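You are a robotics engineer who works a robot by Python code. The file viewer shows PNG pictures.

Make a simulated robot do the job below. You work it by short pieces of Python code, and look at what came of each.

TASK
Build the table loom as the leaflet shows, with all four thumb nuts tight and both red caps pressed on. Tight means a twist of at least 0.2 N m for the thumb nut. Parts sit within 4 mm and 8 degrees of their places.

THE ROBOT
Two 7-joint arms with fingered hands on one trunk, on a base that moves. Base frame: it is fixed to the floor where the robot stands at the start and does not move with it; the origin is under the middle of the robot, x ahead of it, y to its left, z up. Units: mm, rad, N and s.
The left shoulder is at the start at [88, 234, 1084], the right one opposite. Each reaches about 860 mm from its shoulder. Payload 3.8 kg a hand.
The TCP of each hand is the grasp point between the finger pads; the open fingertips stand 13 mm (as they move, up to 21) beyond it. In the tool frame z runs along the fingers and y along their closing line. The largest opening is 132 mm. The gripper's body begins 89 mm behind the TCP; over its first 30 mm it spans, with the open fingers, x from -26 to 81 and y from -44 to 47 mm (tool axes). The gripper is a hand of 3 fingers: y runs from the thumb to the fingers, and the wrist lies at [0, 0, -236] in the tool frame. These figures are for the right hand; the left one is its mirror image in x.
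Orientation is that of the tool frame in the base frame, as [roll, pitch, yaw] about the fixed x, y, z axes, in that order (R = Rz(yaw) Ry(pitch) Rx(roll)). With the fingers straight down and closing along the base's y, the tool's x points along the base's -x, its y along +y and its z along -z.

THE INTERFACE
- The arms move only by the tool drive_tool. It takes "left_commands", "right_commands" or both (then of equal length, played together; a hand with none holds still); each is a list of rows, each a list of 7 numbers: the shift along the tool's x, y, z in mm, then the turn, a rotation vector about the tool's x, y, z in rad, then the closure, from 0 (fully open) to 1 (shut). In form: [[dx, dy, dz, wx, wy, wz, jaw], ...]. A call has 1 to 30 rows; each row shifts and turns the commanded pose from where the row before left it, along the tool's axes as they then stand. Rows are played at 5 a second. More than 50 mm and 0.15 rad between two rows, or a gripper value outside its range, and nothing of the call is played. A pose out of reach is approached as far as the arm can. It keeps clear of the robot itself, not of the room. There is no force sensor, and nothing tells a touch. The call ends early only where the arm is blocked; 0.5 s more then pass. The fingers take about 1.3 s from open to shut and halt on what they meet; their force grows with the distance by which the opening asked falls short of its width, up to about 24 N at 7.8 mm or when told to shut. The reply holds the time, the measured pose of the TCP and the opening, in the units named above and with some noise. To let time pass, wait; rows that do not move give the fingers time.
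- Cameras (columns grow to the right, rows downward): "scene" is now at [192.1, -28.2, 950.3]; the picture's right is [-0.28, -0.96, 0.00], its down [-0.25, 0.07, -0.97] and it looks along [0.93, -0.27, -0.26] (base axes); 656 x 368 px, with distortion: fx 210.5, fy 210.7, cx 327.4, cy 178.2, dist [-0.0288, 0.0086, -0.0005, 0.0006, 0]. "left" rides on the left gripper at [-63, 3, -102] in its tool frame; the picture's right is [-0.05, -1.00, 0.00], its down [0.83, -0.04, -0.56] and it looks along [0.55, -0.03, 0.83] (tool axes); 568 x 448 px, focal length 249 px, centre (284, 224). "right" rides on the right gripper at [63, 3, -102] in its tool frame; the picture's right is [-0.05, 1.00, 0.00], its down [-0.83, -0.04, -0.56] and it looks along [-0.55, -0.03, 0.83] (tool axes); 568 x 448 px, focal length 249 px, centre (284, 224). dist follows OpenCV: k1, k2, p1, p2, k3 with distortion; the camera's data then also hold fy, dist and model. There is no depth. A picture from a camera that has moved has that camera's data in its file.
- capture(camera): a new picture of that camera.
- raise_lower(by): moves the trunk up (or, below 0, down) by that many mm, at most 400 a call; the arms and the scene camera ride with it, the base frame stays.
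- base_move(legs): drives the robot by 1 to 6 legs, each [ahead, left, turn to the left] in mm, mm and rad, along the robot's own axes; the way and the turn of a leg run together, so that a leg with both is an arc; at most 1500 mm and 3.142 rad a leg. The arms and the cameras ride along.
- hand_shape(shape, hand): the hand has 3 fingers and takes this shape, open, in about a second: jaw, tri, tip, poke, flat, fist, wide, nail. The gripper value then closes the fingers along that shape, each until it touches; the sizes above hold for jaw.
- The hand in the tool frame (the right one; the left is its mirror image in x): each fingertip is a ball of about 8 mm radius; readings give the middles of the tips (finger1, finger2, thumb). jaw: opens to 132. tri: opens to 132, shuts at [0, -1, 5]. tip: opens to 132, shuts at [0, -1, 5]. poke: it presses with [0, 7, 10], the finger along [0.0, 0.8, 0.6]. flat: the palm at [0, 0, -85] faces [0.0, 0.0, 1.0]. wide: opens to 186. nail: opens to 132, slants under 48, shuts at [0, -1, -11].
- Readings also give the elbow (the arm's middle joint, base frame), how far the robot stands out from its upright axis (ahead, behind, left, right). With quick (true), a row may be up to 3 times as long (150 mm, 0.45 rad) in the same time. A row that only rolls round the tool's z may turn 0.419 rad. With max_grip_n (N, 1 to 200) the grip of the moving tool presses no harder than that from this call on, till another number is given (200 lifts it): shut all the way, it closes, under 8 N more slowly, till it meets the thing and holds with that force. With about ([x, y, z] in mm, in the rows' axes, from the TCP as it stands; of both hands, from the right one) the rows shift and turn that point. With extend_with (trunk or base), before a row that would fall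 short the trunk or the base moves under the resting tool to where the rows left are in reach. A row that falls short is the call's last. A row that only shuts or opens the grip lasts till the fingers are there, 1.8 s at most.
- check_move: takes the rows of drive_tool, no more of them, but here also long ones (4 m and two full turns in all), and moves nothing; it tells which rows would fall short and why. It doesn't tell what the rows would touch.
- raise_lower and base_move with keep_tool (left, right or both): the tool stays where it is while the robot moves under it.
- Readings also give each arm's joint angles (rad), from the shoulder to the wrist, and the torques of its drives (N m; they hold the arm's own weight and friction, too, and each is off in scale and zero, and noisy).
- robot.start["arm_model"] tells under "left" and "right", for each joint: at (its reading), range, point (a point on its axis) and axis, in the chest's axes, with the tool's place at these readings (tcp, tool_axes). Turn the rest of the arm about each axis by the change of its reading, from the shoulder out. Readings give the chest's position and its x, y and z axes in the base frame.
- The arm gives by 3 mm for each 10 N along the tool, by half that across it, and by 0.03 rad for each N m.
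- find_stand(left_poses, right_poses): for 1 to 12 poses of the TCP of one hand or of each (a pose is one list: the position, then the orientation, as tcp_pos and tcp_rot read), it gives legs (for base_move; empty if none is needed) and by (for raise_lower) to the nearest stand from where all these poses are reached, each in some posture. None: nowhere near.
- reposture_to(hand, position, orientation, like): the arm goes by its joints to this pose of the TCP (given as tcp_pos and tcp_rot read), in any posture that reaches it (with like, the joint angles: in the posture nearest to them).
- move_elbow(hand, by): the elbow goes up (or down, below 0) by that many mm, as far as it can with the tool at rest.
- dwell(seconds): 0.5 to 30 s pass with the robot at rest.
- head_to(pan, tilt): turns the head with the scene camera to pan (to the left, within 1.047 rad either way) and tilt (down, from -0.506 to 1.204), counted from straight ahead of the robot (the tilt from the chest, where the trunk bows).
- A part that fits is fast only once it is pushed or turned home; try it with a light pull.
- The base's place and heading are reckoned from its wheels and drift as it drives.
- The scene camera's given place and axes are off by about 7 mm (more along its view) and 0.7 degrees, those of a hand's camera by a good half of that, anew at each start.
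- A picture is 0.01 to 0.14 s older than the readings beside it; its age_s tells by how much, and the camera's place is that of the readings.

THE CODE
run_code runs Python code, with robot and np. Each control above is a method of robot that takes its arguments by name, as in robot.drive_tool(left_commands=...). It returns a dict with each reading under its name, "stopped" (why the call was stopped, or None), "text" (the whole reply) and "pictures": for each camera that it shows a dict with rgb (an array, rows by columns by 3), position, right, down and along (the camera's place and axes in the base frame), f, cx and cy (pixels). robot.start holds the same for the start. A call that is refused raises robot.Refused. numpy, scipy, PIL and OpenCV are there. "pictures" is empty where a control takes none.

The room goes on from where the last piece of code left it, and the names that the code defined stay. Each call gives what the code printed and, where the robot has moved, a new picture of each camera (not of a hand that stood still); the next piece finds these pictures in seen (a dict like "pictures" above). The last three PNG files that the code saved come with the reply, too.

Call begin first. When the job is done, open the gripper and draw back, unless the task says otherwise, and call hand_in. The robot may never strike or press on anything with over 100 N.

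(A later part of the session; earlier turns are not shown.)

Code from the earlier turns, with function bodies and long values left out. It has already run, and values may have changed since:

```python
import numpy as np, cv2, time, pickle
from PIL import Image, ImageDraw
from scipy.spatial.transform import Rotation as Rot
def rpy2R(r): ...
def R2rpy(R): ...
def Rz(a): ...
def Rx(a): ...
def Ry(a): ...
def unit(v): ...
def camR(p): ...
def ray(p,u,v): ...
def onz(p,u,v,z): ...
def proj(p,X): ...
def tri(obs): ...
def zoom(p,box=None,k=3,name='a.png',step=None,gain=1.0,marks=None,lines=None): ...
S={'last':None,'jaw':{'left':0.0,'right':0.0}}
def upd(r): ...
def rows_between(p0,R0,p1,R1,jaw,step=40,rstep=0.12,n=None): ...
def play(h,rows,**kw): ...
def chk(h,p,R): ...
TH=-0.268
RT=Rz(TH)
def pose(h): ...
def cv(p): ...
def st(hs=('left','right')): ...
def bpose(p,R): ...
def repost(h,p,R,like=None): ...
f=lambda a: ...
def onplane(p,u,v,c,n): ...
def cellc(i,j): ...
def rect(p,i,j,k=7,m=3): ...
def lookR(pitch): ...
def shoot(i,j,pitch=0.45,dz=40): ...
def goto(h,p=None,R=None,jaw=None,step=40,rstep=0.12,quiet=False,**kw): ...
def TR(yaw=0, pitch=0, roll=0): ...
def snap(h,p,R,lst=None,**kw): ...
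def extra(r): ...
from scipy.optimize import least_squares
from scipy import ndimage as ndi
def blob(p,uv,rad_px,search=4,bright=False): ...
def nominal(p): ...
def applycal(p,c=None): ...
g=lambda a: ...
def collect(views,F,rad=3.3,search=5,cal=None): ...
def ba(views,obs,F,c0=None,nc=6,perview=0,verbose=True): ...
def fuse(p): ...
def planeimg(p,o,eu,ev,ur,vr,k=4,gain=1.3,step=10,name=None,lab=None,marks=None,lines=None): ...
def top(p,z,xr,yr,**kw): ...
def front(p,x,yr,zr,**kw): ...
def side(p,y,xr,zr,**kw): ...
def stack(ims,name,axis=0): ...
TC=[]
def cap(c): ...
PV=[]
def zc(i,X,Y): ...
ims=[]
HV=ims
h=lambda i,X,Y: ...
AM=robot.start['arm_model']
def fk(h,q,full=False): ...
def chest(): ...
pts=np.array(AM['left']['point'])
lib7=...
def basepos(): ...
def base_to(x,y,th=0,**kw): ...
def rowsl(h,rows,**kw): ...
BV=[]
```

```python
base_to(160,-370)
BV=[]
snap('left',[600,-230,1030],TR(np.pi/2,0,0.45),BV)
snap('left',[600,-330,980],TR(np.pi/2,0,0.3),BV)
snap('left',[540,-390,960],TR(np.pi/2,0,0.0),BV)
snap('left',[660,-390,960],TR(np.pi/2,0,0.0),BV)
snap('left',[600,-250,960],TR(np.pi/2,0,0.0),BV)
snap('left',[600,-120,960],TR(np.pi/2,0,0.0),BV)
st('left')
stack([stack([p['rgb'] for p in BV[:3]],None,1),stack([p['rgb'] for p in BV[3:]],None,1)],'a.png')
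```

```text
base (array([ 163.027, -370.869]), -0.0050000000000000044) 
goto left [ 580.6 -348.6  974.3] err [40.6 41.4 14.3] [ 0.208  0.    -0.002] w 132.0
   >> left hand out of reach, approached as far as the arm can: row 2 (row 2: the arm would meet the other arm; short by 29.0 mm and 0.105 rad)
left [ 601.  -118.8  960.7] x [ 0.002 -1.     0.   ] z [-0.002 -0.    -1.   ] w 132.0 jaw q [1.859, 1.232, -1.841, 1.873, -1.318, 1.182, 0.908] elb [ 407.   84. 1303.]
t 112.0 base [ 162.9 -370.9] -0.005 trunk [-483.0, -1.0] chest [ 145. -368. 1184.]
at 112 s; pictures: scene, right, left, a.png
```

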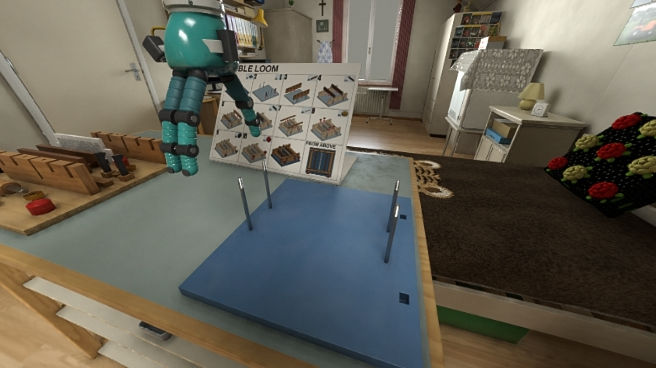

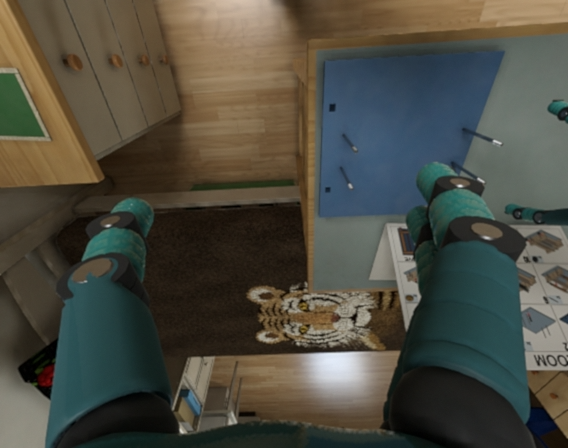

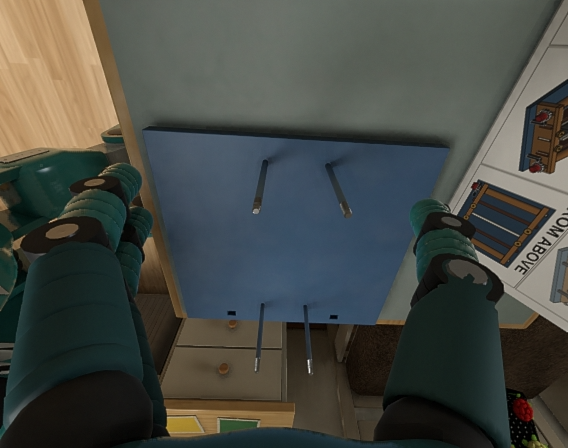

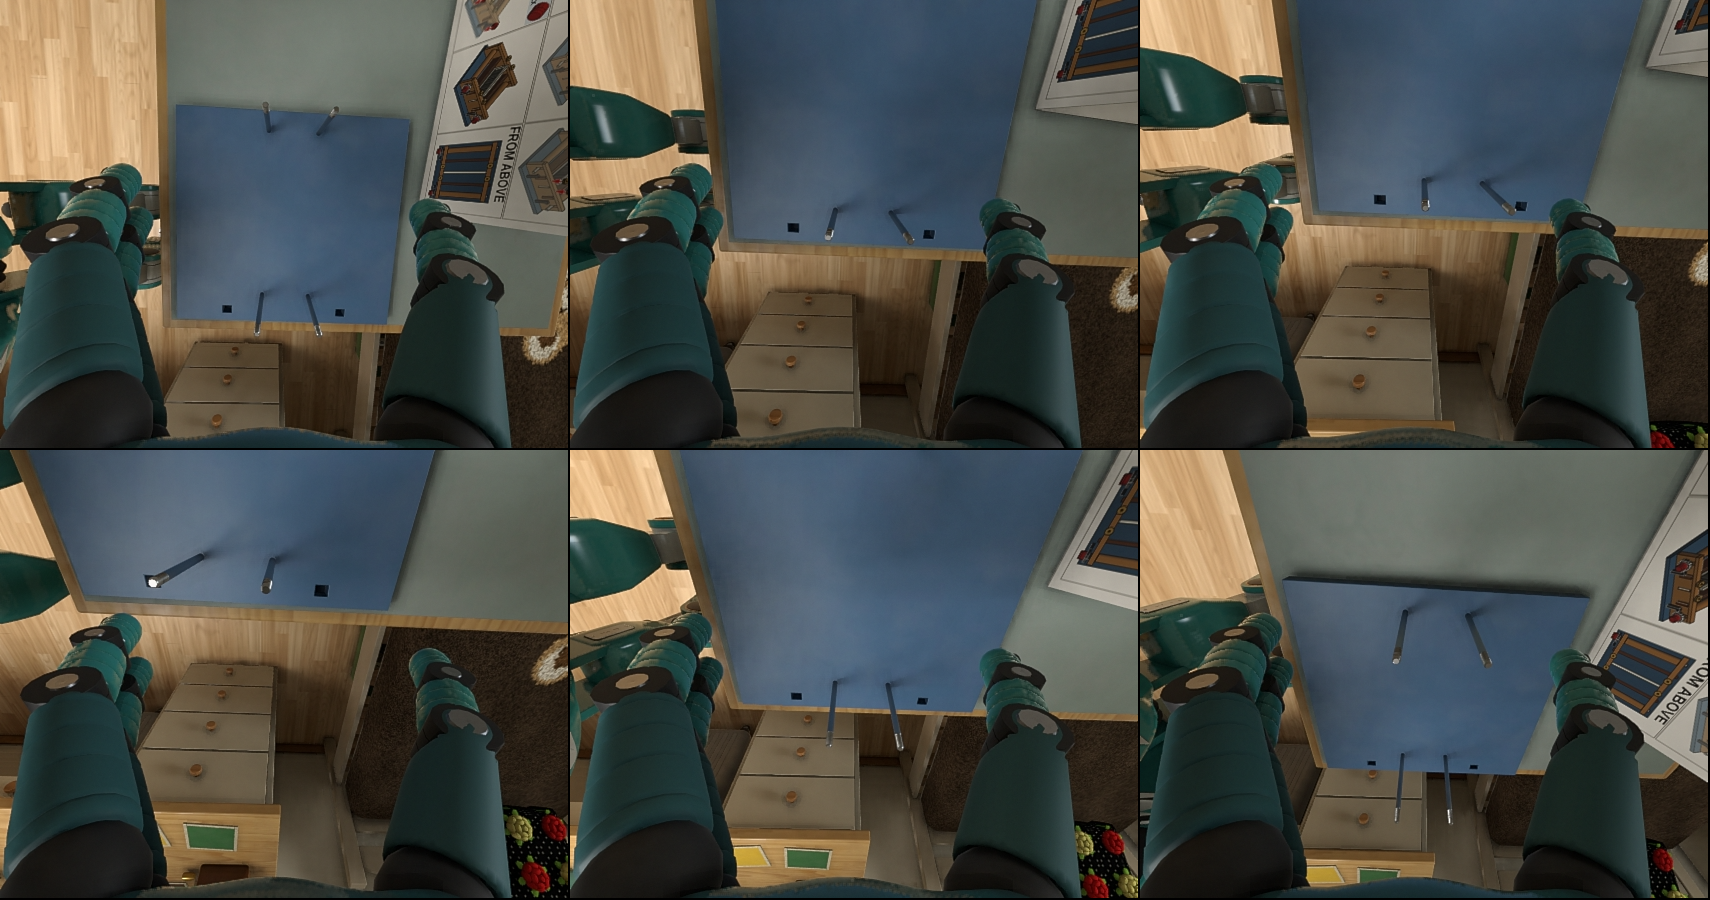

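```python
goto('right',[500,-620,1150],TR(0,0.2))
print('c++',tri([(BV[0],409,119),(BV[5],448,148)]))
print('c-+',tri([(BV[0],176,104),(BV[5],143,130)]))
print('c+-',tri([(BV[0],387,323),(BV[3],388,159),(BV[5],375,324)]))
G={}
G['h1'],e=tri([(BV[0],227,309),(BV[1],223,228),(BV[2],240,199),(BV[4],226,246)]);print(G['h1'],e)
G['h2'],e=tri([(BV[0],339.5,313),(BV[1],359,234),(BV[3],321,141),(BV[4],352,251)]);print(G['h2'],e)
for nm,o in dict(ra=[(0,266,104),(5,256,212)],rb=[(0,335,109),(5,348,215)],rc=[(0,258,333),(1,259,237),(2,286,207),(3,152,133),(5,256,371)],rd=[(0,320,333),(1,341,242),(3,266,141),(5,310,373)]).items():
    G[nm],e=tri([(BV[i],u,v) for i,u,v in o]); print(nm,G[nm],e)
stack([zoom(BV[5],(235,145,375,230),6,None,gain=1.5,step=20),zoom(BV[3],(135,95,345,160),6,None,gain=1.5,step=20)],'a.png')
```

```text
goto right [ 497.7 -619.8 1153.2] err [-2.3  0.2  3.2] [-0.003 -0.005  0.001] w 132.1
c++ (array([ 768.662, -121.348,  814.656]), [array([-0.5,  0.2]), array([ 0.7, -0. ])])
c-+ (array([ 470.023, -119.473,  816.357]), [array([0.1, 0.1]), array([-0.2, -0. ])])
c+- (array([ 767.179, -404.626,  816.79 ]), [array([-0.5, -0. ]), array([0.1, 0. ]), array([0.4, 0.1])])
[ 537.215 -388.132  818.186] [array([-0.1, -0.6]), array([ 0.1, -0.3]), array([-1.3,  0.5]), array([1.2, 0.5])]
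[ 697.031 -389.98   817.071] [array([-0.1, -0.7]), array([-0.4,  0.7]), array([-0.5, -0.1]), array([0.8, 0.3])]
ra [ 586.987 -145.085  915.652] [array([-0.6, -0.1]), array([0.8, 0. ])]
rb [ 650.401 -145.317  913.682] [array([ 0.4, -0.1]), array([-0.5, -0. ])]
rc [ 585.866 -364.751  914.051] [array([-1.1, -0.5]), array([-0. ,  0.1]), array([-1.6,  0.5]), array([ 1.3, -0.9]), array([1.4, 0.6])]
rd [ 649.845 -366.106  912.93 ] [array([-0.8,  1.5]), array([-0.4, -0.2]), array([-0.4, -1.6]), array([ 1.2, -0.4])]
at 114 s; pictures: scene, right, a.png
```

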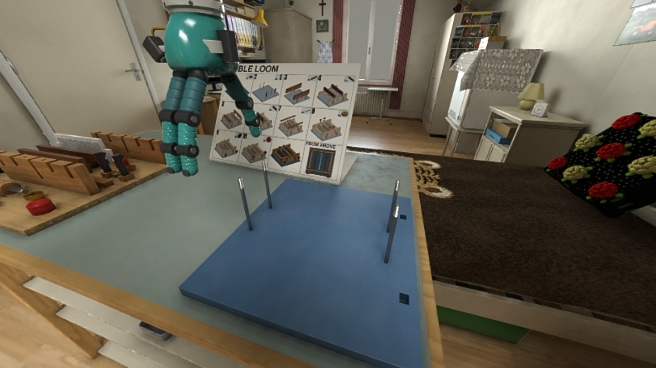

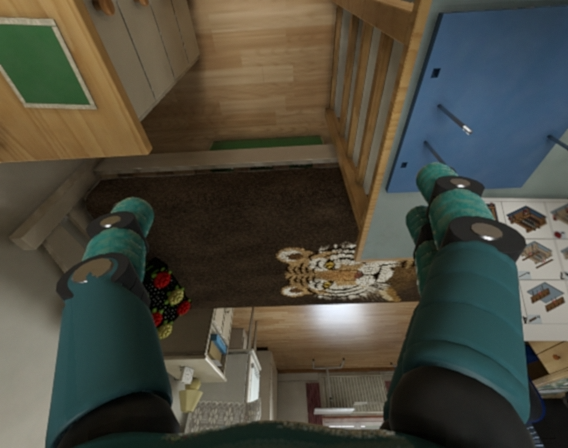

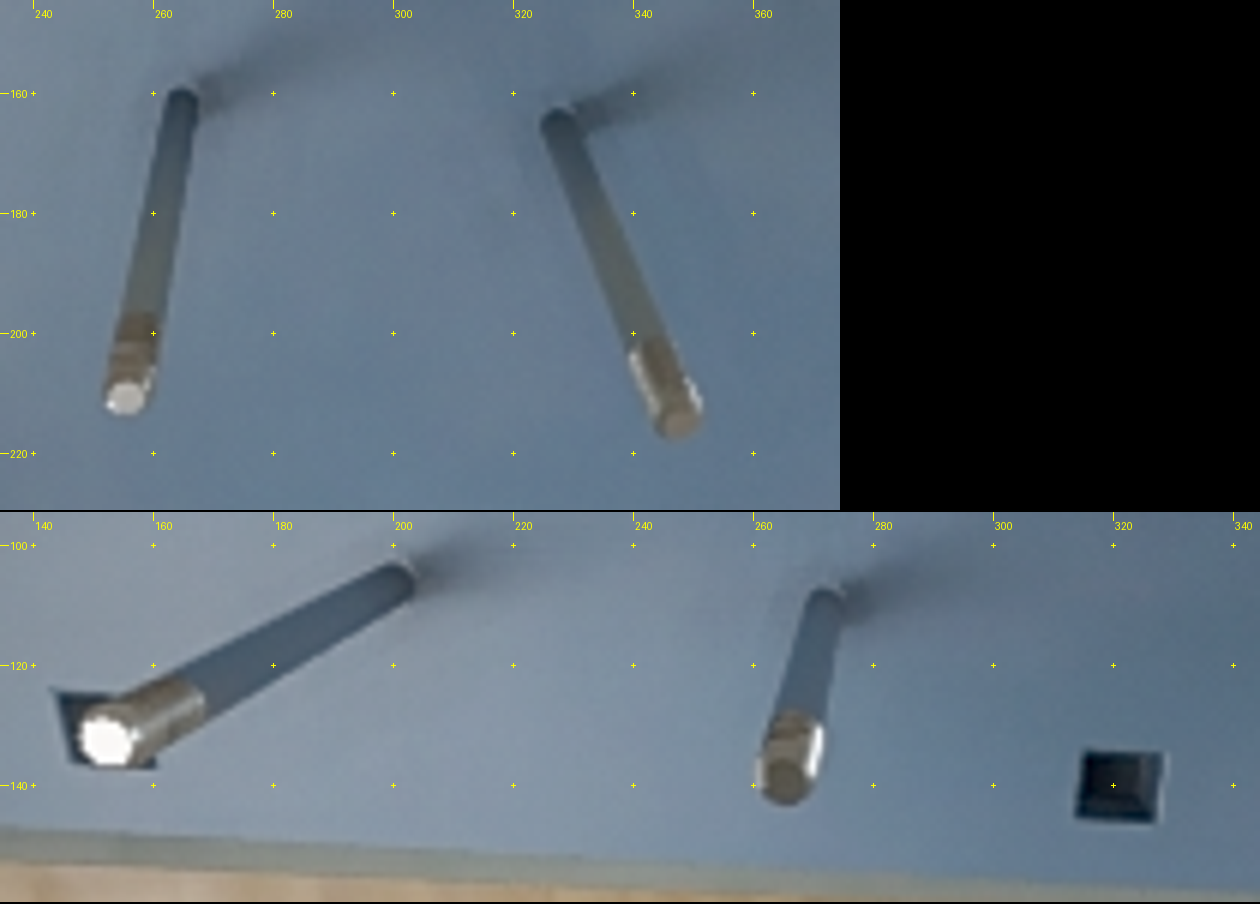

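```python
lib8=r'''
def Tm(t=(0,0,0),R=None):
    T=np.eye(4); T[:3,3]=t
    if R is not None: T[:3,:3]=R
    return T
inv=np.linalg.inv
def ap(T,X): return np.asarray(X,float)@T[:3,:3].T+T[:3,3]
def dT(x): return Tm(x[:3],Rot.from_rotvec(x[3:6]).as_matrix())
def T6(T): return np.r_[T[:3,3],Rot.from_matrix(T[:3,:3]).as_rotvec()]
def fT(T): v=T6(T); return '[%.2f %.2f %.2f | %.4f %.4f %.4f]'%tuple(v)
class M:
    def __init__(s): s.seg=[]; s.cyl=[]; s.circ=[]; s.box=[]; s.solid=[]
    def line(s,A,B,n=''): s.seg.append((np.array(A,float),np.array(B,float),n)); return s
    def poly(s,P,n='',close=True):
        for i in range(len(P) if close else len(P)-1): s.line(P[i],P[(i+1)%len(P)],n+str(i))
        return s
    def addbox(s,lo,hi,edges=False,n=''):
        lo=np.array(lo,float);hi=np.array(hi,float); s.box.append((lo,hi))
        if edges:
            q=[(lo[0],lo[1]),(hi[0],lo[1]),(hi[0],hi[1]),(lo[0],hi[1])]
            s.poly([(*a,hi[2]) for a in q],n+'t'); s.poly([(*a,lo[2]) for a in q],n+'b')
            for i,a in enumerate(q): s.line((*a,lo[2]),(*a,hi[2]),n+'v%d'%i)
        return s
    def addcyl(s,A,B,r,n='',sil=True):
        s.solid.append((np.array(A,float),np.array(B,float),r))
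        if sil: s.cyl.append((np.array(A,float),np.array(B,float),r,n))
        return s
    def circle(s,c,ax,r,n=''): s.circ.append((np.array(c,float),unit(ax),r,n)); return s
def perp(a):
    u=unit(np.cross(a,[1,0,0] if abs(a[0])<.9 else [0,1,0])); return u,np.cross(a,u)
def samples(m,cam,ds=2.0,ns=None):
    """edge points, tangents, names in the model frame; cam = camera position in the model frame"""
    P=[];D=[];N=[];cnt=[];k=0
    def num(L):
        nonlocal k
        n=ns[k] if ns is not None else max(2,int(L/ds)); k+=1; cnt.append(n); return n
    def ln(A,B,nm):
        L=np.linalg.norm(B-A); n=num(L); e=min(0.3,1.2/L); t=np.linspace(e,1-e,n)[:,None]; P.append(A+(B-A)*t); D.append(np.tile((B-A)/L,(n,1))); N.extend([nm]*n)
    for A,B,nm in m.seg: ln(A,B,nm)
    for A,B,r,nm in m.cyl:
        a=unit(B-A); v=cam-A; v=v-a*(v@a); d=np.linalg.norm(v); v/=d; w=np.cross(a,v); c=min(r/d,.99); sn=np.sqrt(1-c*c)
        for sg in(1,-1): o=r*(c*v+sg*sn*w); ln(A+o,B+o,nm+'+-'[sg<0])
    for c,a,r,nm in m.circ:
        u,v=perp(a); n=num(max(2*np.pi*r,16*ds)); t=np.linspace(0,2*np.pi,n,endpoint=False)[:,None]
        P.append(c+r*(u*np.cos(t)+v*np.sin(t))); D.append(-u*np.sin(t)+v*np.cos(t)); N.extend([nm]*n)
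    return np.vstack(P),np.vstack(D),np.array(N),cnt
def blocked(m,cam,P,eps=0.35):
    d=P-cam; out=np.zeros(len(P),bool); d=np.where(abs(d)<1e-9,1e-9,d)
    for lo,hi in m.box:
        t1=(lo+eps-cam)/d;t2=(hi-eps-cam)/d; a=np.minimum(t1,t2).max(1); b=np.maximum(t1,t2).min(1); out|=(a<b)&(a<1)&(b>0)
    for A,B,r in m.solid:
        L=np.linalg.norm(B-A); ax=(B-A)/L; o=cam-A; oz=o@ax; dz=d@ax; dz=np.where(abs(dz)<1e-9,1e-9,dz); op=o-oz*ax; dp=d-dz[:,None]*ax
        qa=(dp**2).sum(1)+1e-12; qb=dp@op; disc=qb**2-qa*(op@op-(r-eps)**2); sq=np.sqrt(np.maximum(disc,0))
        t1=(eps-oz)/dz;t2=(L-eps-oz)/dz; a=np.maximum((-qb-sq)/qa,np.minimum(t1,t2)); b=np.minimum((-qb+sq)/qa,np.maximum(t1,t2)); out|=(disc>0)&(a<b)&(a<1)&(b>0)
    return out
def handmask(p):
    if '_hm' in p: return p['_hm']
    a=cv2.GaussianBlur(p['rgb'],(0,0),1).astype(float); r,g,b=a[...,0],a[...,1],a[...,2]
    m=((g>1.45*r+3)&(g>0.86*b)&(g>14)).astype(np.uint8)
    m=cv2.morphologyEx(m,cv2.MORPH_OPEN,np.ones((3,3),np.uint8)); m=cv2.morphologyEx(m,cv2.MORPH_CLOSE,cv2.getStructuringElement(cv2.MORPH_ELLIPSE,(31,31)))
    p['_hm']=cv2.dilate(m,np.ones((7,7),np.uint8))>0; return p['_hm']
def visible(p,m,T,P,occ=(),mask=True):
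    W=ap(T,P); uv=np.atleast_2d(proj(p,W)); H_,W_=p['rgb'].shape[:2]
    ok=(uv[:,0]>4)&(uv[:,0]<W_-5)&(uv[:,1]>4)&(uv[:,1]<H_-5)&((W-p['position'])@p['along']>20)
    ok&=~blocked(m,ap(inv(T),p['position']),P)
    for mo,To in occ: ok&=~blocked(mo,ap(inv(To),p['position']),ap(inv(To),W),eps=-0.0)
    if mask:
        hm=handmask(p); iu=np.clip(uv.round().astype(int),0,[W_-1,H_-1]); ok&=~hm[iu[:,1],iu[:,0]]
    return ok,uv
def measure(p,m,T,w=3,occ=(),ds=2.0,thr=3.0,mask=True,skip=()):
    P,D,N,cnt=samples(m,ap(inv(T),p['position']),ds)
    ok,uv=visible(p,m,T,P,occ,mask)
    for s_ in skip: ok&=~np.char.startswith(N,s_)
    tg=np.atleast_2d(proj(p,ap(T,P+D*0.2)))-uv; L=np.linalg.norm(tg,axis=1); tg/=L[:,None]+1e-9; nr=np.stack([-tg[:,1],tg[:,0]],1)
    ok&=L>0.2*0.15*p['f']/np.linalg.norm(ap(T,P)-p['position'],axis=1)
    if '_g' not in p: p['_g']=cv2.GaussianBlur(p['rgb'].astype(np.float32),(0,0),0.6)
    st_=0.25; s=np.arange(-w-1,w+1.01,st_); prof=0
    for o in(-1,0,1):
        q=(uv[:,None]+nr[:,None]*s[None,:,None]+tg[:,None]*o).astype(np.float32); q=np.nan_to_num(np.clip(q,-1e4,1e4)); prof=prof+cv2.remap(p['_g'],q[...,0],q[...,1],cv2.INTER_CUBIC)/3
    g=np.linalg.norm(prof[:,4:]-prof[:,:-4],axis=2)/np.sqrt(3); sm=s[2:-2]
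    g=ndi.gaussian_filter1d(g,1.0,axis=1)
    pk=np.zeros_like(g,bool); pk[:,1:-1]=(g[:,1:-1]>=g[:,2:])&(g[:,1:-1]>g[:,:-2])
    sc=np.where(pk,g*np.exp(-.5*(sm/(0.8*w))**2),0); i=np.clip(sc.argmax(1),1,g.shape[1]-2); a=np.arange(len(g))
    den=g[a,i-1]-2*g[a,i]+g[a,i+1]; off=sm[i]+st_*np.clip(0.5*(g[a,i-1]-g[a,i+1])/np.where(abs(den)<1e-9,-1e-9,den),-1,1)
    ok&=(sc.max(1)>0)&(g[a,i]>thr)
    return dict(idx=np.where(ok)[0],m=(uv+nr*off[:,None])[ok],n=nr[ok],w=np.clip(g[a,i][ok]/12,0.25,1),P=P[ok],N=N[ok],cnt=cnt)
def fit(ps,m,T,dof=(0,1,2,3,4,5),ws=(5,3,1.5,1.5),occ=(),prior=None,verbose=True,Ts=None,**kw):
    """pose of model m from picture(s) ps. Ts: per-picture frame (e.g. the tool's) in which T is given"""
    if isinstance(ps,dict): ps=[ps]
    Ts=[np.eye(4)]*len(ps) if Ts is None else Ts
    T0=T.copy(); dof=list(dof)
    for w in ws:
        E=[measure(p,m,F@T,w,occ,**kw) for p,F in zip(ps,Ts)]
        def full(x): y=np.zeros(6); y[dof]=x; return T@dT(y)
        def res(x):
            Tn=full(x); r=[((np.atleast_2d(proj(p,ap(F@Tn,e['P'])))-e['m'])*e['n']).sum(1)*e['w'] for p,F,e in zip(ps,Ts,E) if len(e['P'])]
            return np.concatenate(r+([T6(inv(T0)@Tn)/np.array(prior)*0.3] if prior is not None else []))
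        s=least_squares(res,np.zeros(len(dof)),loss='cauchy',f_scale=max(0.25,w/6),x_scale=np.array([1,1,1,.005,.005,.005])[dof]); T=full(s.x)
    n=sum(len(e['P']) for e in E); r=res(s.x)[:n]; sd=np.sqrt(np.diag(np.linalg.pinv(s.jac.T@s.jac)))*0.6
    if verbose: print('fit',fT(T),'n',n,'inl %.2f'%np.mean(abs(r)<0.5),'med %.2f'%np.median(abs(r)),'sd',sd.round(3))
    S['E']=E; return T
def overlay(p,items,box=None,k=3,name=None,gain=1.4,occ=(),pad=15,ds=3.0,mask=False):
    pts=[]
    for m,T in items:
        P,D,N,_=samples(m,ap(inv(T),p['position']),ds); ok,uv=visible(p,m,T,P,[(a,b) for a,b in list(items)+list(occ) if a is not m or b is not T],mask); pts.append(uv[ok])
    if box is None:
        a=np.vstack(pts); box=(max(0,a[:,0].min()-pad),max(0,a[:,1].min()-pad),min(p['rgb'].shape[1],a[:,0].max()+pad),min(p['rgb'].shape[0],a[:,1].max()+pad))
    box=[int(round(b)) for b in box]; im=zoom(p,box,k,None,gain=gain); d=ImageDraw.Draw(im)
    for uv,col in zip(pts,[(0,255,0),(255,0,255),(255,255,0),(0,255,255),(255,80,0)]*5):
        for u,v in uv: X,Y=(u-box[0]+.5)*k,(v-box[1]+.5)*k; d.rectangle([X-1,Y-1,X,Y],fill=col)
    if name: im.save(name)
    return im
def movecam(p,d):
    v=dict(p); v['position']=p['position']+d[:3]; v['right'],v['down'],v['along']=(Rot.from_rotvec(d[3:]).as_matrix()@camR(p)).T; return v
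def fitdims(ps,mf,d0,T,free,dof=(0,1,2,5),ws=(4,2,1.5),occ=(),pv=0.5,**kw):
    d=dict(d0); dof=list(dof); D=np.zeros((len(ps),6)); nf=len(free); nd=len(dof)
    for w in ws:
        E=[measure(movecam(p,dd),mf(d),T,w,occ,**kw) for p,dd in zip(ps,D)]
        def unp(x):
            y=np.zeros(6); y[dof]=x[nf:nf+nd]; return {**d,**dict(zip(free,x[:nf]))},T@dT(y),x[nf+nd:].reshape(-1,6)
        def res(x):
            dd,Tn,Dn=unp(x); m=mf(dd); r=[]
            for p,e,dv in zip(ps,E,Dn):
                if not len(e['idx']): continue
                q=movecam(p,dv); P=samples(m,ap(inv(Tn),q['position']),ns=e['cnt'])[0][e['idx']]; r.append(((np.atleast_2d(proj(q,ap(Tn,P)))-e['m'])*e['n']).sum(1)*e['w'])
            return np.concatenate(r+[(Dn/np.array([pv]*3+[pv*.003]*3)*0.25).ravel(),(x[:nf]-[d0[k] for k in free])*0.02])
        s=least_squares(res,np.r_[[d[k] for k in free],np.zeros(nd),D.ravel()],loss='cauchy',f_scale=max(.3,w/6),x_scale=np.r_[np.ones(nf),np.array([1,1,1,.005,.005,.005])[dof],[1,1,1,.003,.003,.003]*len(ps)],max_nfev=25)
        d,T,D=unp(s.x)
    r=res(s.x); print({k:round(float(d[k]),2) for k in free},fT(T),'med %.2f'%np.median(abs(r)))
    return d,T,[movecam(p,dd) for p,dd in zip(ps,D)]
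def plate(d):
    m=M(); m.addbox((-d['L'],d['y0'],-d['t']),(d['L'],d['y1'],0)); m.poly([(-d['L'],d['y0'],0),(d['L'],d['y0'],0),(d['L'],d['y1'],0),(-d['L'],d['y1'],0)],'p')
    for sx in(-1,1):
        m.poly([(sx*d['hx']+a*d['ha'],d['hy']+b*d['hb'],0) for a,b in((-1,-1),(1,-1),(1,1),(-1,1))],'h')
        for sy in(-1,1):
            m.addcyl((sx*32,sy*d['ry'],d.get('z0',1)),(sx*32,sy*d['ry'],d['rh']-1),d['rr'],'r'); m.circle((sx*32,sy*d['ry'],d['rh']),(0,0,1),d['rt'],'c')
    return m
'''
open('lib8.py','w').write(lib8); exec(lib8)
dP=dict(L=149.5,y0=-149.5,y1=135,t=14,hx=80,hy=-133.7,ha=6.5,hb=5.5,ry=110,rh=98.5,rr=3,rt=2.2)
TL=Tm([618.2,-255.3,815.5],Rz(-0.006))
t0=time.time()
dP,TL,BC=fitdims(BV,plate,dP,TL,['L','y0','y1','hx','hy','ha','hb','ry','rh','rr','rt'],dof=(0,1,2,3,4,5),ws=(3,2,1.5))
print(time.time()-t0,[ (a['position']-b['position']).round(1) for a,b in zip(BC,BV)])
stack([overlay(BC[5],[(plate(dP),TL)],k=3),overlay(BC[3],[(plate(dP),TL)],box=(135,95,345,170),k=6)],'a.png')
```

```text
{'L': 149.15, 'y0': -149.73, 'y1': 134.63, 'hx': 79.8, 'hy': -133.57, 'ha': 6.38, 'hb': 5.41, 'ry': 109.83, 'rh': 97.2, 'rr': 2.82, 'rt': 2.22} [618.03 -254.92 817.83 | 0.0014 -0.0010 -0.0067] med 0.10
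19.20637822151184 [array([-0.4,  0.1, -0.7]), array([0.3, 0.1, 0.2]), array([-0.9,  0.1,  0.5]), array([-0.5,  0.8, -0.2]), array([ 0.8, -0.9, -0.3]), array([ 0.6, -0.8,  0.3])]
at 114 s; pictures: a.png
```

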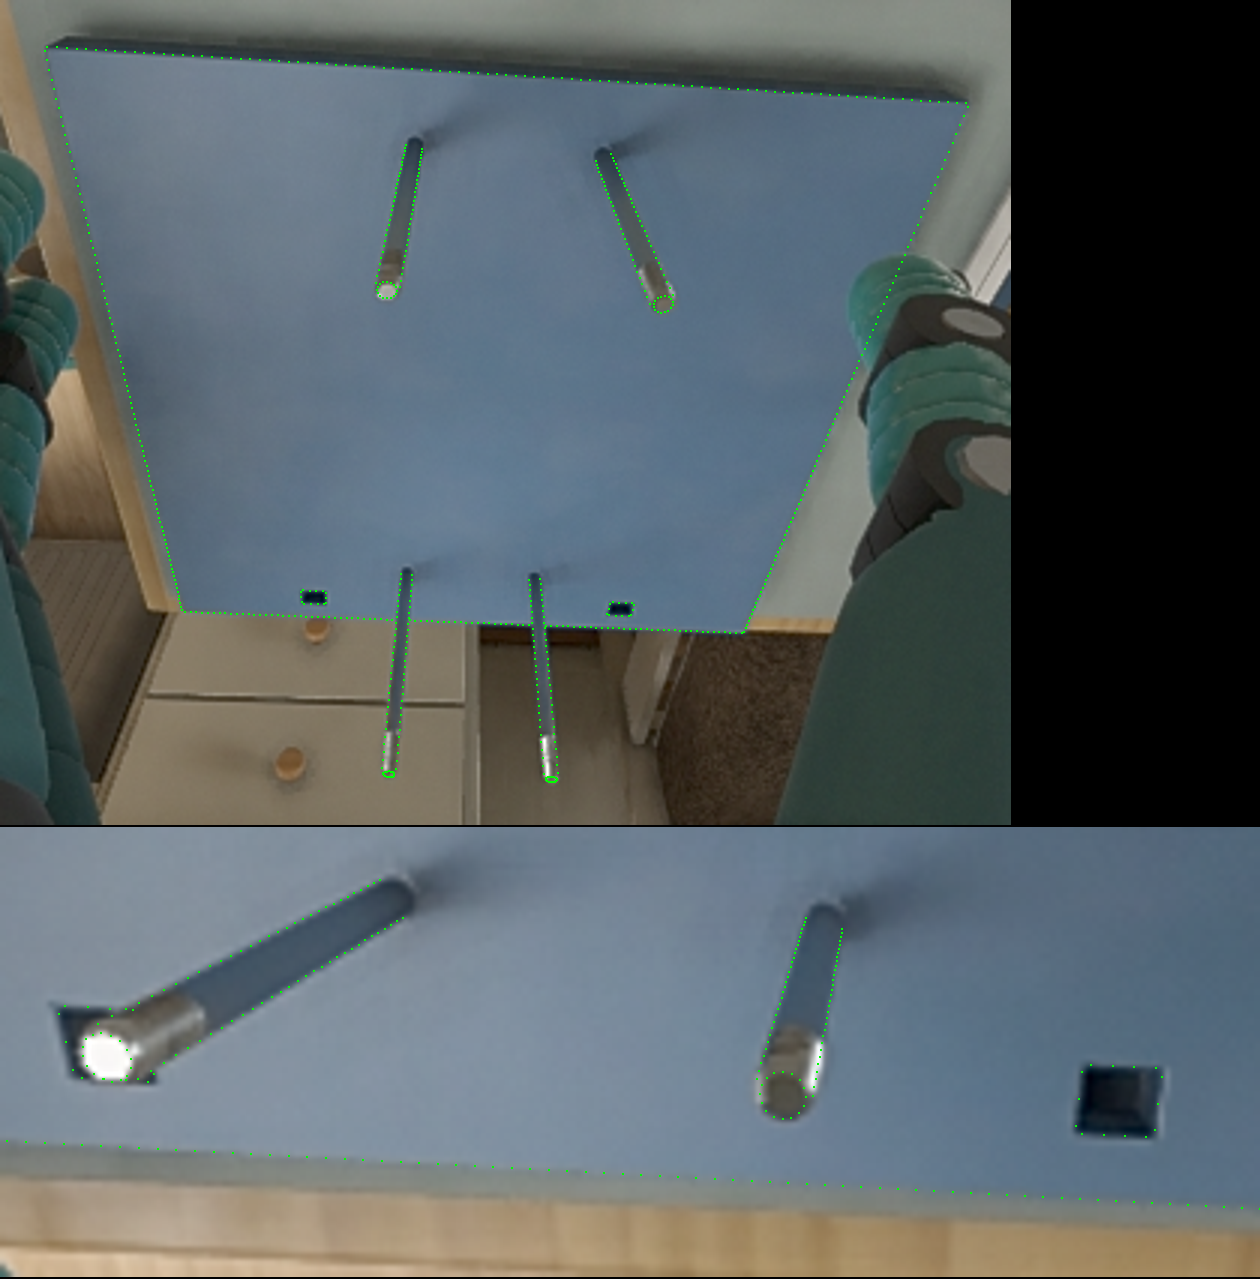

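```python
dP.update(L=149.6,y0=-150,y1=135,hx=80,hy=-134,ha=6.4,hb=5.4,ry=110,rh=97.5,rr=2.85,rt=2.2,t=16)
mPlate=plate(dP)
for p in BV: fit(p,mPlate,TL,ws=(3,1.5))
goto('left',[600,-100,1020],TR(np.pi/2),quiet=True)
def grip(h,j,n=1,**kw):
    r=play(h,[[0,0,0,0,0,0,float(j)]]*n,**kw); x=extra(r)
    print('grip',h,j,'w',r[h+'_gripper_width'],r[h+'_fingertips'],x); return r
def shape(h,s):
    r=upd(robot.hand_shape(shape=s,hand=h)); S['jaw'][h]=0.0; return r
ims=[]
for sname in('jaw','tri','tip','nail'):
    shape('left',sname); print(sname); row=[]
    for j in(0.5,0.7,0.8,0.9,1.0):
        grip('left',j)
        if j in(0.7,0.9): row.append(zoom(cap('left'),(130,130,450,448),1.3,None))
    ims.append(stack(row,None,0))
stack(ims,'a.png',1)
```

```text
fit [617.97 -255.54 817.66 | -0.0003 0.0005 -0.0072] n 1032 inl 0.91 med 0.11 sd [0.052 0.086 0.143 0.001 0.001 0.   ]
fit [617.81 -254.75 816.88 | 0.0013 -0.0023 -0.0053] n 613 inl 0.96 med 0.09 sd [0.099 0.088 0.184 0.001 0.001 0.001]
fit [619.11 -254.86 816.54 | 0.0006 -0.0026 -0.0060] n 575 inl 0.91 med 0.10 sd [0.132 0.086 0.257 0.002 0.001 0.001]
fit [618.49 -254.81 818.46 | 0.0048 0.0039 -0.0084] n 518 inl 0.95 med 0.10 sd [0.09  0.069 0.169 0.001 0.001 0.001]
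fit [616.93 -254.27 817.40 | -0.0001 0.0003 -0.0076] n 626 inl 0.95 med 0.10 sd [0.101 0.21  0.156 0.001 0.001 0.001]
fit [617.52 -254.69 816.99 | 0.0003 -0.0014 -0.0071] n 1031 inl 0.95 med 0.11 sd [0.049 0.093 0.165 0.001 0.001 0.   ]
jaw
grip left 0.5 w 65.7 [[-12.7, 40.0, 4.5], [11.7, 41.1, 4.0], [-0.4, -41.9, 3.5]] 
grip left 0.7 w 39.0 [[-12.1, 26.1, 4.7], [12.1, 25.8, 5.2], [0.0, -27.1, 2.8]] 
grip left 0.8 w 27.2 [[-12.0, 21.8, 4.7], [11.6, 21.5, 4.7], [0.3, -21.4, 4.3]] 
grip left 0.9 w 13.0 [[-12.1, 12.8, 5.2], [12.6, 12.8, 5.0], [0.1, -14.8, 2.7]] 
grip left 1.0 w 0.0 [[-11.9, 2.9, 4.4], [11.9, 3.1, 4.5], [0.1, -2.8, 2.1]] 
tri
grip left 0.5 w 65.8 [[-12.4, 40.4, 4.7], [12.5, 40.0, 4.6], [0.2, -43.2, 4.3]] 
grip left 0.7 w 39.6 [[-12.2, 27.0, 4.7], [12.2, 27.7, 4.7], [0.6, -28.1, 4.6]] 
grip left 0.8 w 26.8 [[-11.9, 20.2, 5.3], [12.2, 19.3, 4.5], [-0.7, -20.8, 3.4]] 
grip left 0.9 w 12.4 [[-11.7, 12.3, 4.4], [11.7, 11.6, 3.9], [-0.3, -12.0, 3.3]] 
grip left 1.0 w 0.0 [[-13.2, 2.9, 3.9], [12.5, 2.4, 3.8], [0.0, -2.2, 2.0]] 
tip
grip left 0.5 w 66.2 [[-11.9, 40.7, 5.4], [11.8, 40.6, 4.8], [0.0, -42.1, 3.8]] 
grip left 0.7 w 35.8 [[-12.4, 24.7, 5.2], [12.3, 24.6, 6.2], [0.2, -22.9, 3.7]] 
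grip left 0.8 w 26.3 [[-12.2, 19.8, 3.6], [11.8, 20.1, 4.4], [0.5, -19.9, 3.4]] 
grip left 0.9 w 12.6 [[-11.7, 13.1, 4.1], [12.3, 13.0, 5.1], [-0.2, -14.2, 4.1]] 
grip left 1.0 w 0.1 [[-12.6, 2.5, 4.2], [12.0, 3.4, 4.0], [0.0, -3.3, 1.8]] 
nail
grip left 0.5 w 66.7 [[-12.4, 37.7, 2.1], [12.2, 38.2, 2.5], [-0.3, -39.1, 2.1]] 
grip left 0.7 w 39.8 [[-12.5, 28.2, -11.3], [12.2, 28.3, -11.2], [-0.5, -28.6, -11.3]] 
grip left 0.8 w 26.9 [[-11.5, 19.9, -10.9], [12.4, 19.8, -11.4], [-0.1, -23.1, -13.2]] 
grip left 0.9 w 11.9 [[-12.3, 12.4, -12.4], [11.4, 12.4, -12.2], [0.1, -14.4, -13.1]] 
grip left 1.0 w 0.3 [[-12.1, 4.4, -12.1], [12.0, 5.1, -12.5], [0.3, -6.1, -13.1]]
at 145 s; pictures: scene, left, a.png
```

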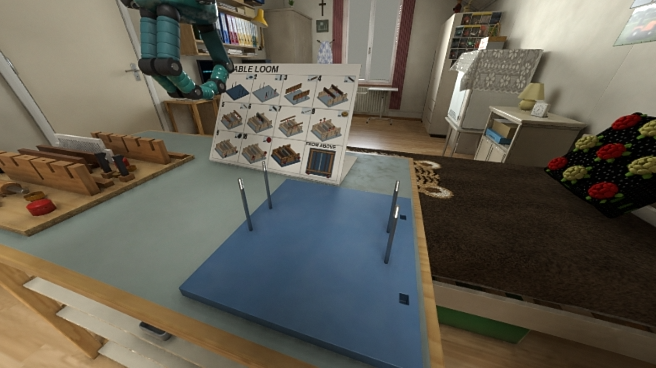

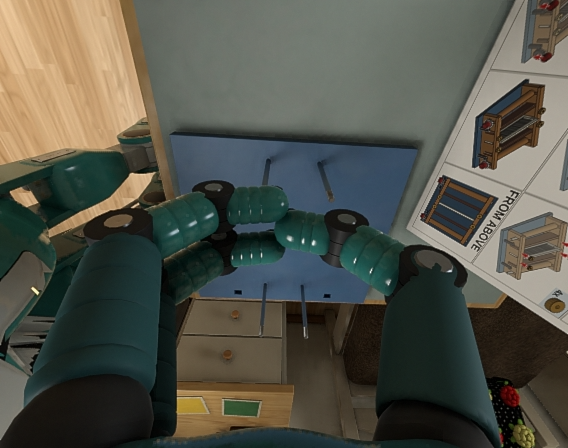

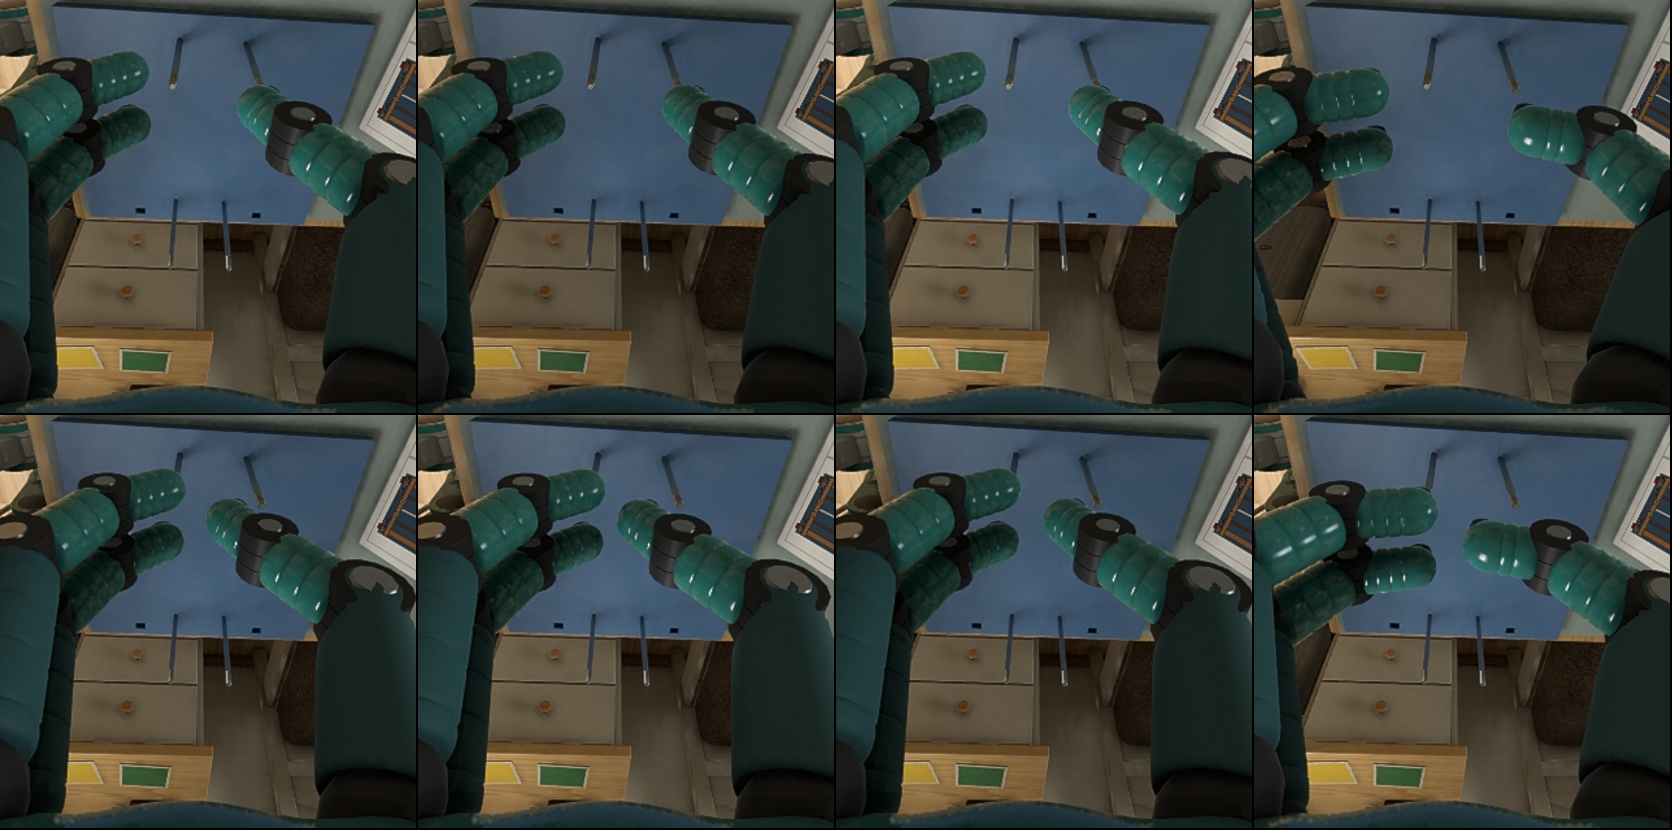

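```python
shape('left','jaw')
HP={}
for j in (0.0,0.6,0.75,0.88):
    grip('left',j); HP[j]=cap('left')
def intool(p):
    t,R=p['tcp']; q=dict(p); q['position']=R.T@(p['position']-t); q['right'],q['down'],q['along']=(R.T@camR(p)).T; return q
ims=[]
for j in (0.6,0.75,0.88):
    q=intool(HP[j]); ims.append(stack([planeimg(q,[-12,0,0],[0,1,0],[0,0,1],(100,-5),(-70,25),k=4,gain=1.8,lab='x=-12 j=%.2f'%j),planeimg(q,[0,0,0],[0,1,0],[0,0,1],(5,-100),(-70,25),k=4,gain=1.8)],None,1))
stack(ims,'a.png')
sc=cap('scene'); zoom(sc,(100,0,260,130),6,'b.png',gain=1.4)
```

```text
grip left 0.0 w 131.9 [[-12.3, 73.8, 5.6], [11.9, 74.4, 4.5], [-0.3, -75.9, 4.4]] 
grip left 0.6 w 48.3 [[-12.0, 30.9, 5.3], [11.5, 31.3, 4.8], [-0.1, -33.2, 4.1]] 
grip left 0.75 w 32.6 [[-12.4, 24.1, 5.3], [11.4, 23.6, 5.2], [-0.1, -23.7, 2.8]] 
grip left 0.88 w 17.1 [[-12.9, 14.7, 4.9], [12.1, 15.4, 5.4], [0.3, -16.5, 3.7]]
at 151 s; pictures: scene, left, a.png, b.png
```

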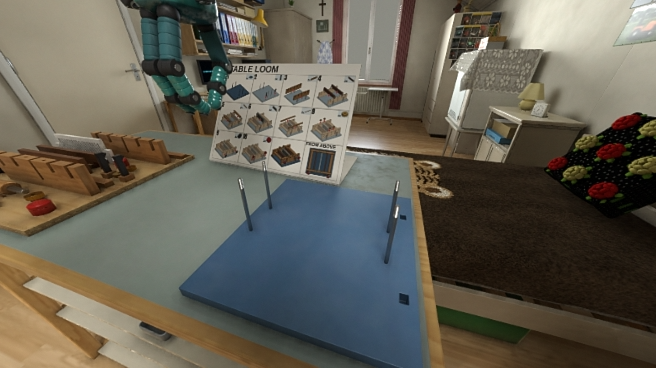

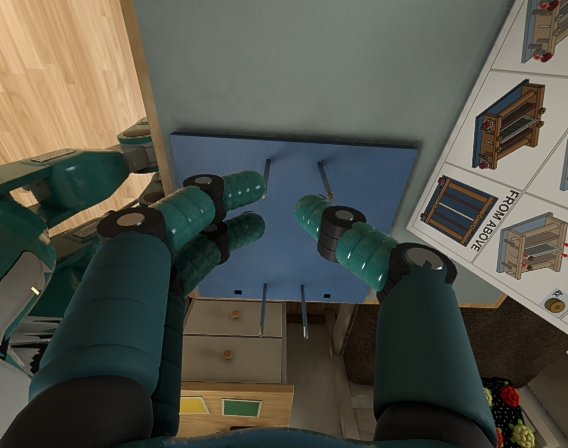

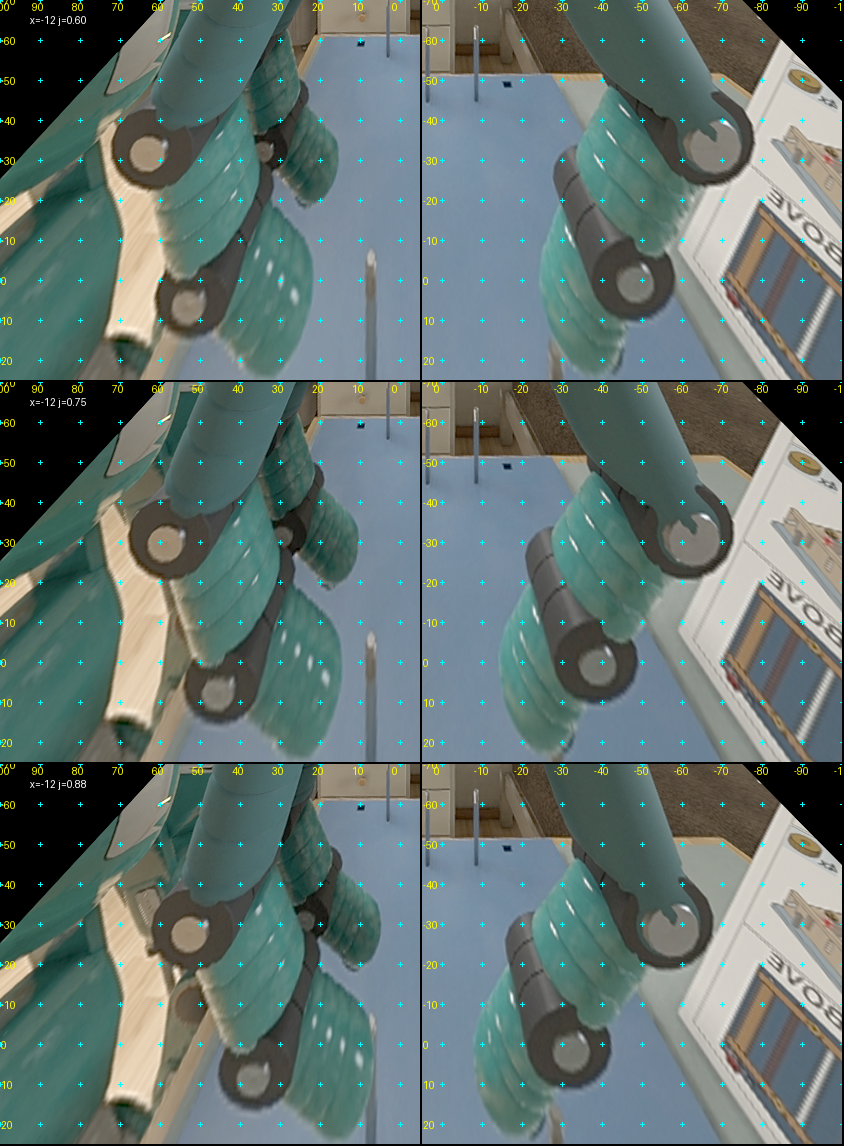

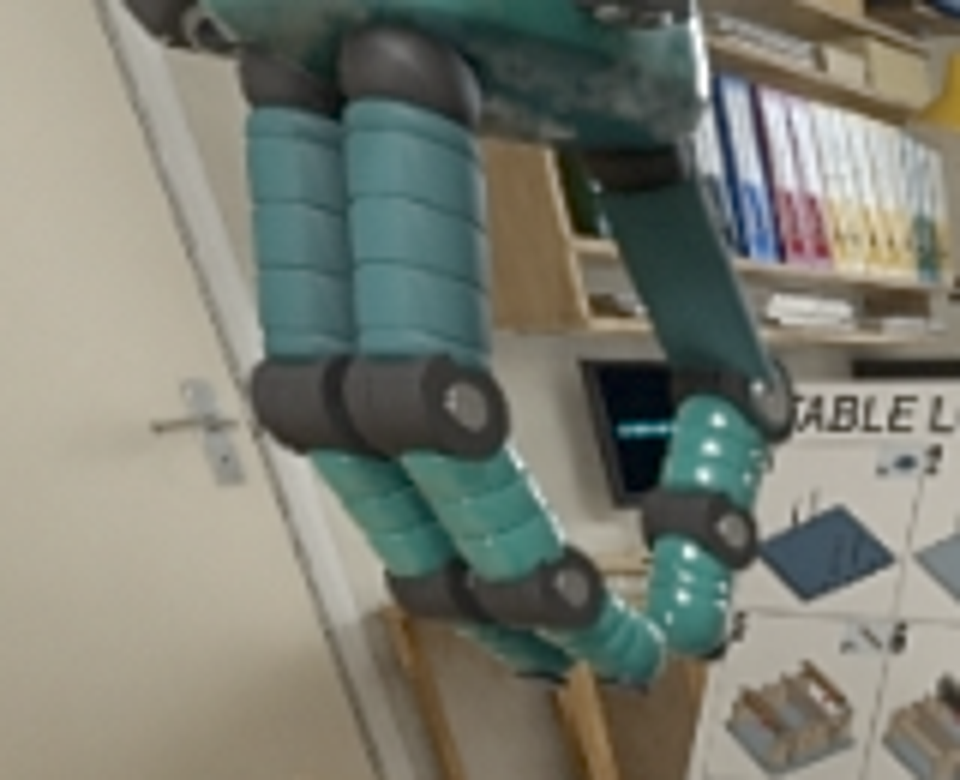

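```python
lib9=r'''
def pawl(d):
    a,b,h=d['a'],d['b'],d['h']; m=M(); m.addbox((-a,-b,-h),(a,b,0))   # origin: middle of the post's top, nose toward +x
    m.poly([(-a,-b,0),(a,-b,0),(a,b,0),(-a,b,0)],'t'); z0=-d.get('vis',h)
    for s in(-1,1):
        m.line((-a,s*b,0),(-a,s*b,z0),'v'); m.line((a,s*b,-12),(a,s*b,z0),'v'); m.line((a,s*b,0),(a+d['n'],s*b,-6),'n'); m.line((a,s*b,-12),(a+d['n'],s*b,-6),'n')
    m.line((a+d['n'],-b,-6),(a+d['n'],b,-6),'n'); m.addbox((a-1,-b,-9),(a+d['n']/2,b,-3))
    if 'vis' not in d: m.poly([(-a,-b,-h),(a,-b,-h),(a,b,-h),(-a,b,-h)],'b')
    return m
def snap(h,p=None,R=None,lst=None,**kw):
    if p is not None or R is not None: goto(h,p,R,quiet=True,**kw)
    upd(robot.dwell(seconds=0.5)); q=cap(h)
    if lst is not None: lst.append(q)
    return q
def toolT(p): return Tm(*p['tcp'])
def nudge(h,d=(0,0,0),w=(0,0,0),n=None,step=5,jaw=None,about=None,**kw):
    """relative move of the commanded pose, given in table axes; rotation about the point 'about' (table frame)"""
    p,R=pose(h); d=np.array(d,float); Rw=Rot.from_rotvec(w).as_matrix()
    p1=p+d if about is None else np.array(about)+Rw@(p-np.array(about))+d
    return rowsl(h,rows_between(p,R,p1,Rw@R,S['jaw'][h] if jaw is None else jaw,step=step,rstep=0.06,n=n),**kw)
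'''
open('lib9.py','w').write(lib9); exec(lib9)
dW=dict(a=6,b=5,h=67,n=7)
dW,Tp,_=fitdims([PV[0],PV[2],PV[3],TC[5]],pawl,{**dW,'vis':48},Tm([655.5,276,872.6]),['a','b','n'],ws=(3,2,1.5))
goto('left',[600,-100,1020],TR(np.pi),quiet=True); grip('left',0.6)
base_to(160,60)
V=[]
snap('left',[670,300,930],TR(np.pi),V); snap('left',[660,250,915],TR(np.pi),V)
mW=pawl({**dW,'vis':48})
stack([overlay(p,[(mW,Tp),(mW,Tm([654,337,872.6]))],k=5,pad=25,gain=1.8) for p in V],'a.png',1)
```

```text
{'a': 5.86, 'b': 4.75, 'n': 6.5} [656.04 275.96 874.00 | 0.0000 0.0000 0.0271] med 0.14
grip left 0.6 w 52.3 [[-12.2, 33.7, 5.5], [12.3, 34.9, 4.7], [0.5, -34.5, 4.6]] 
base (array([155.192,  62.113]), 0.0020000000000000018)
at 164 s; pictures: scene, right, left, a.png
```

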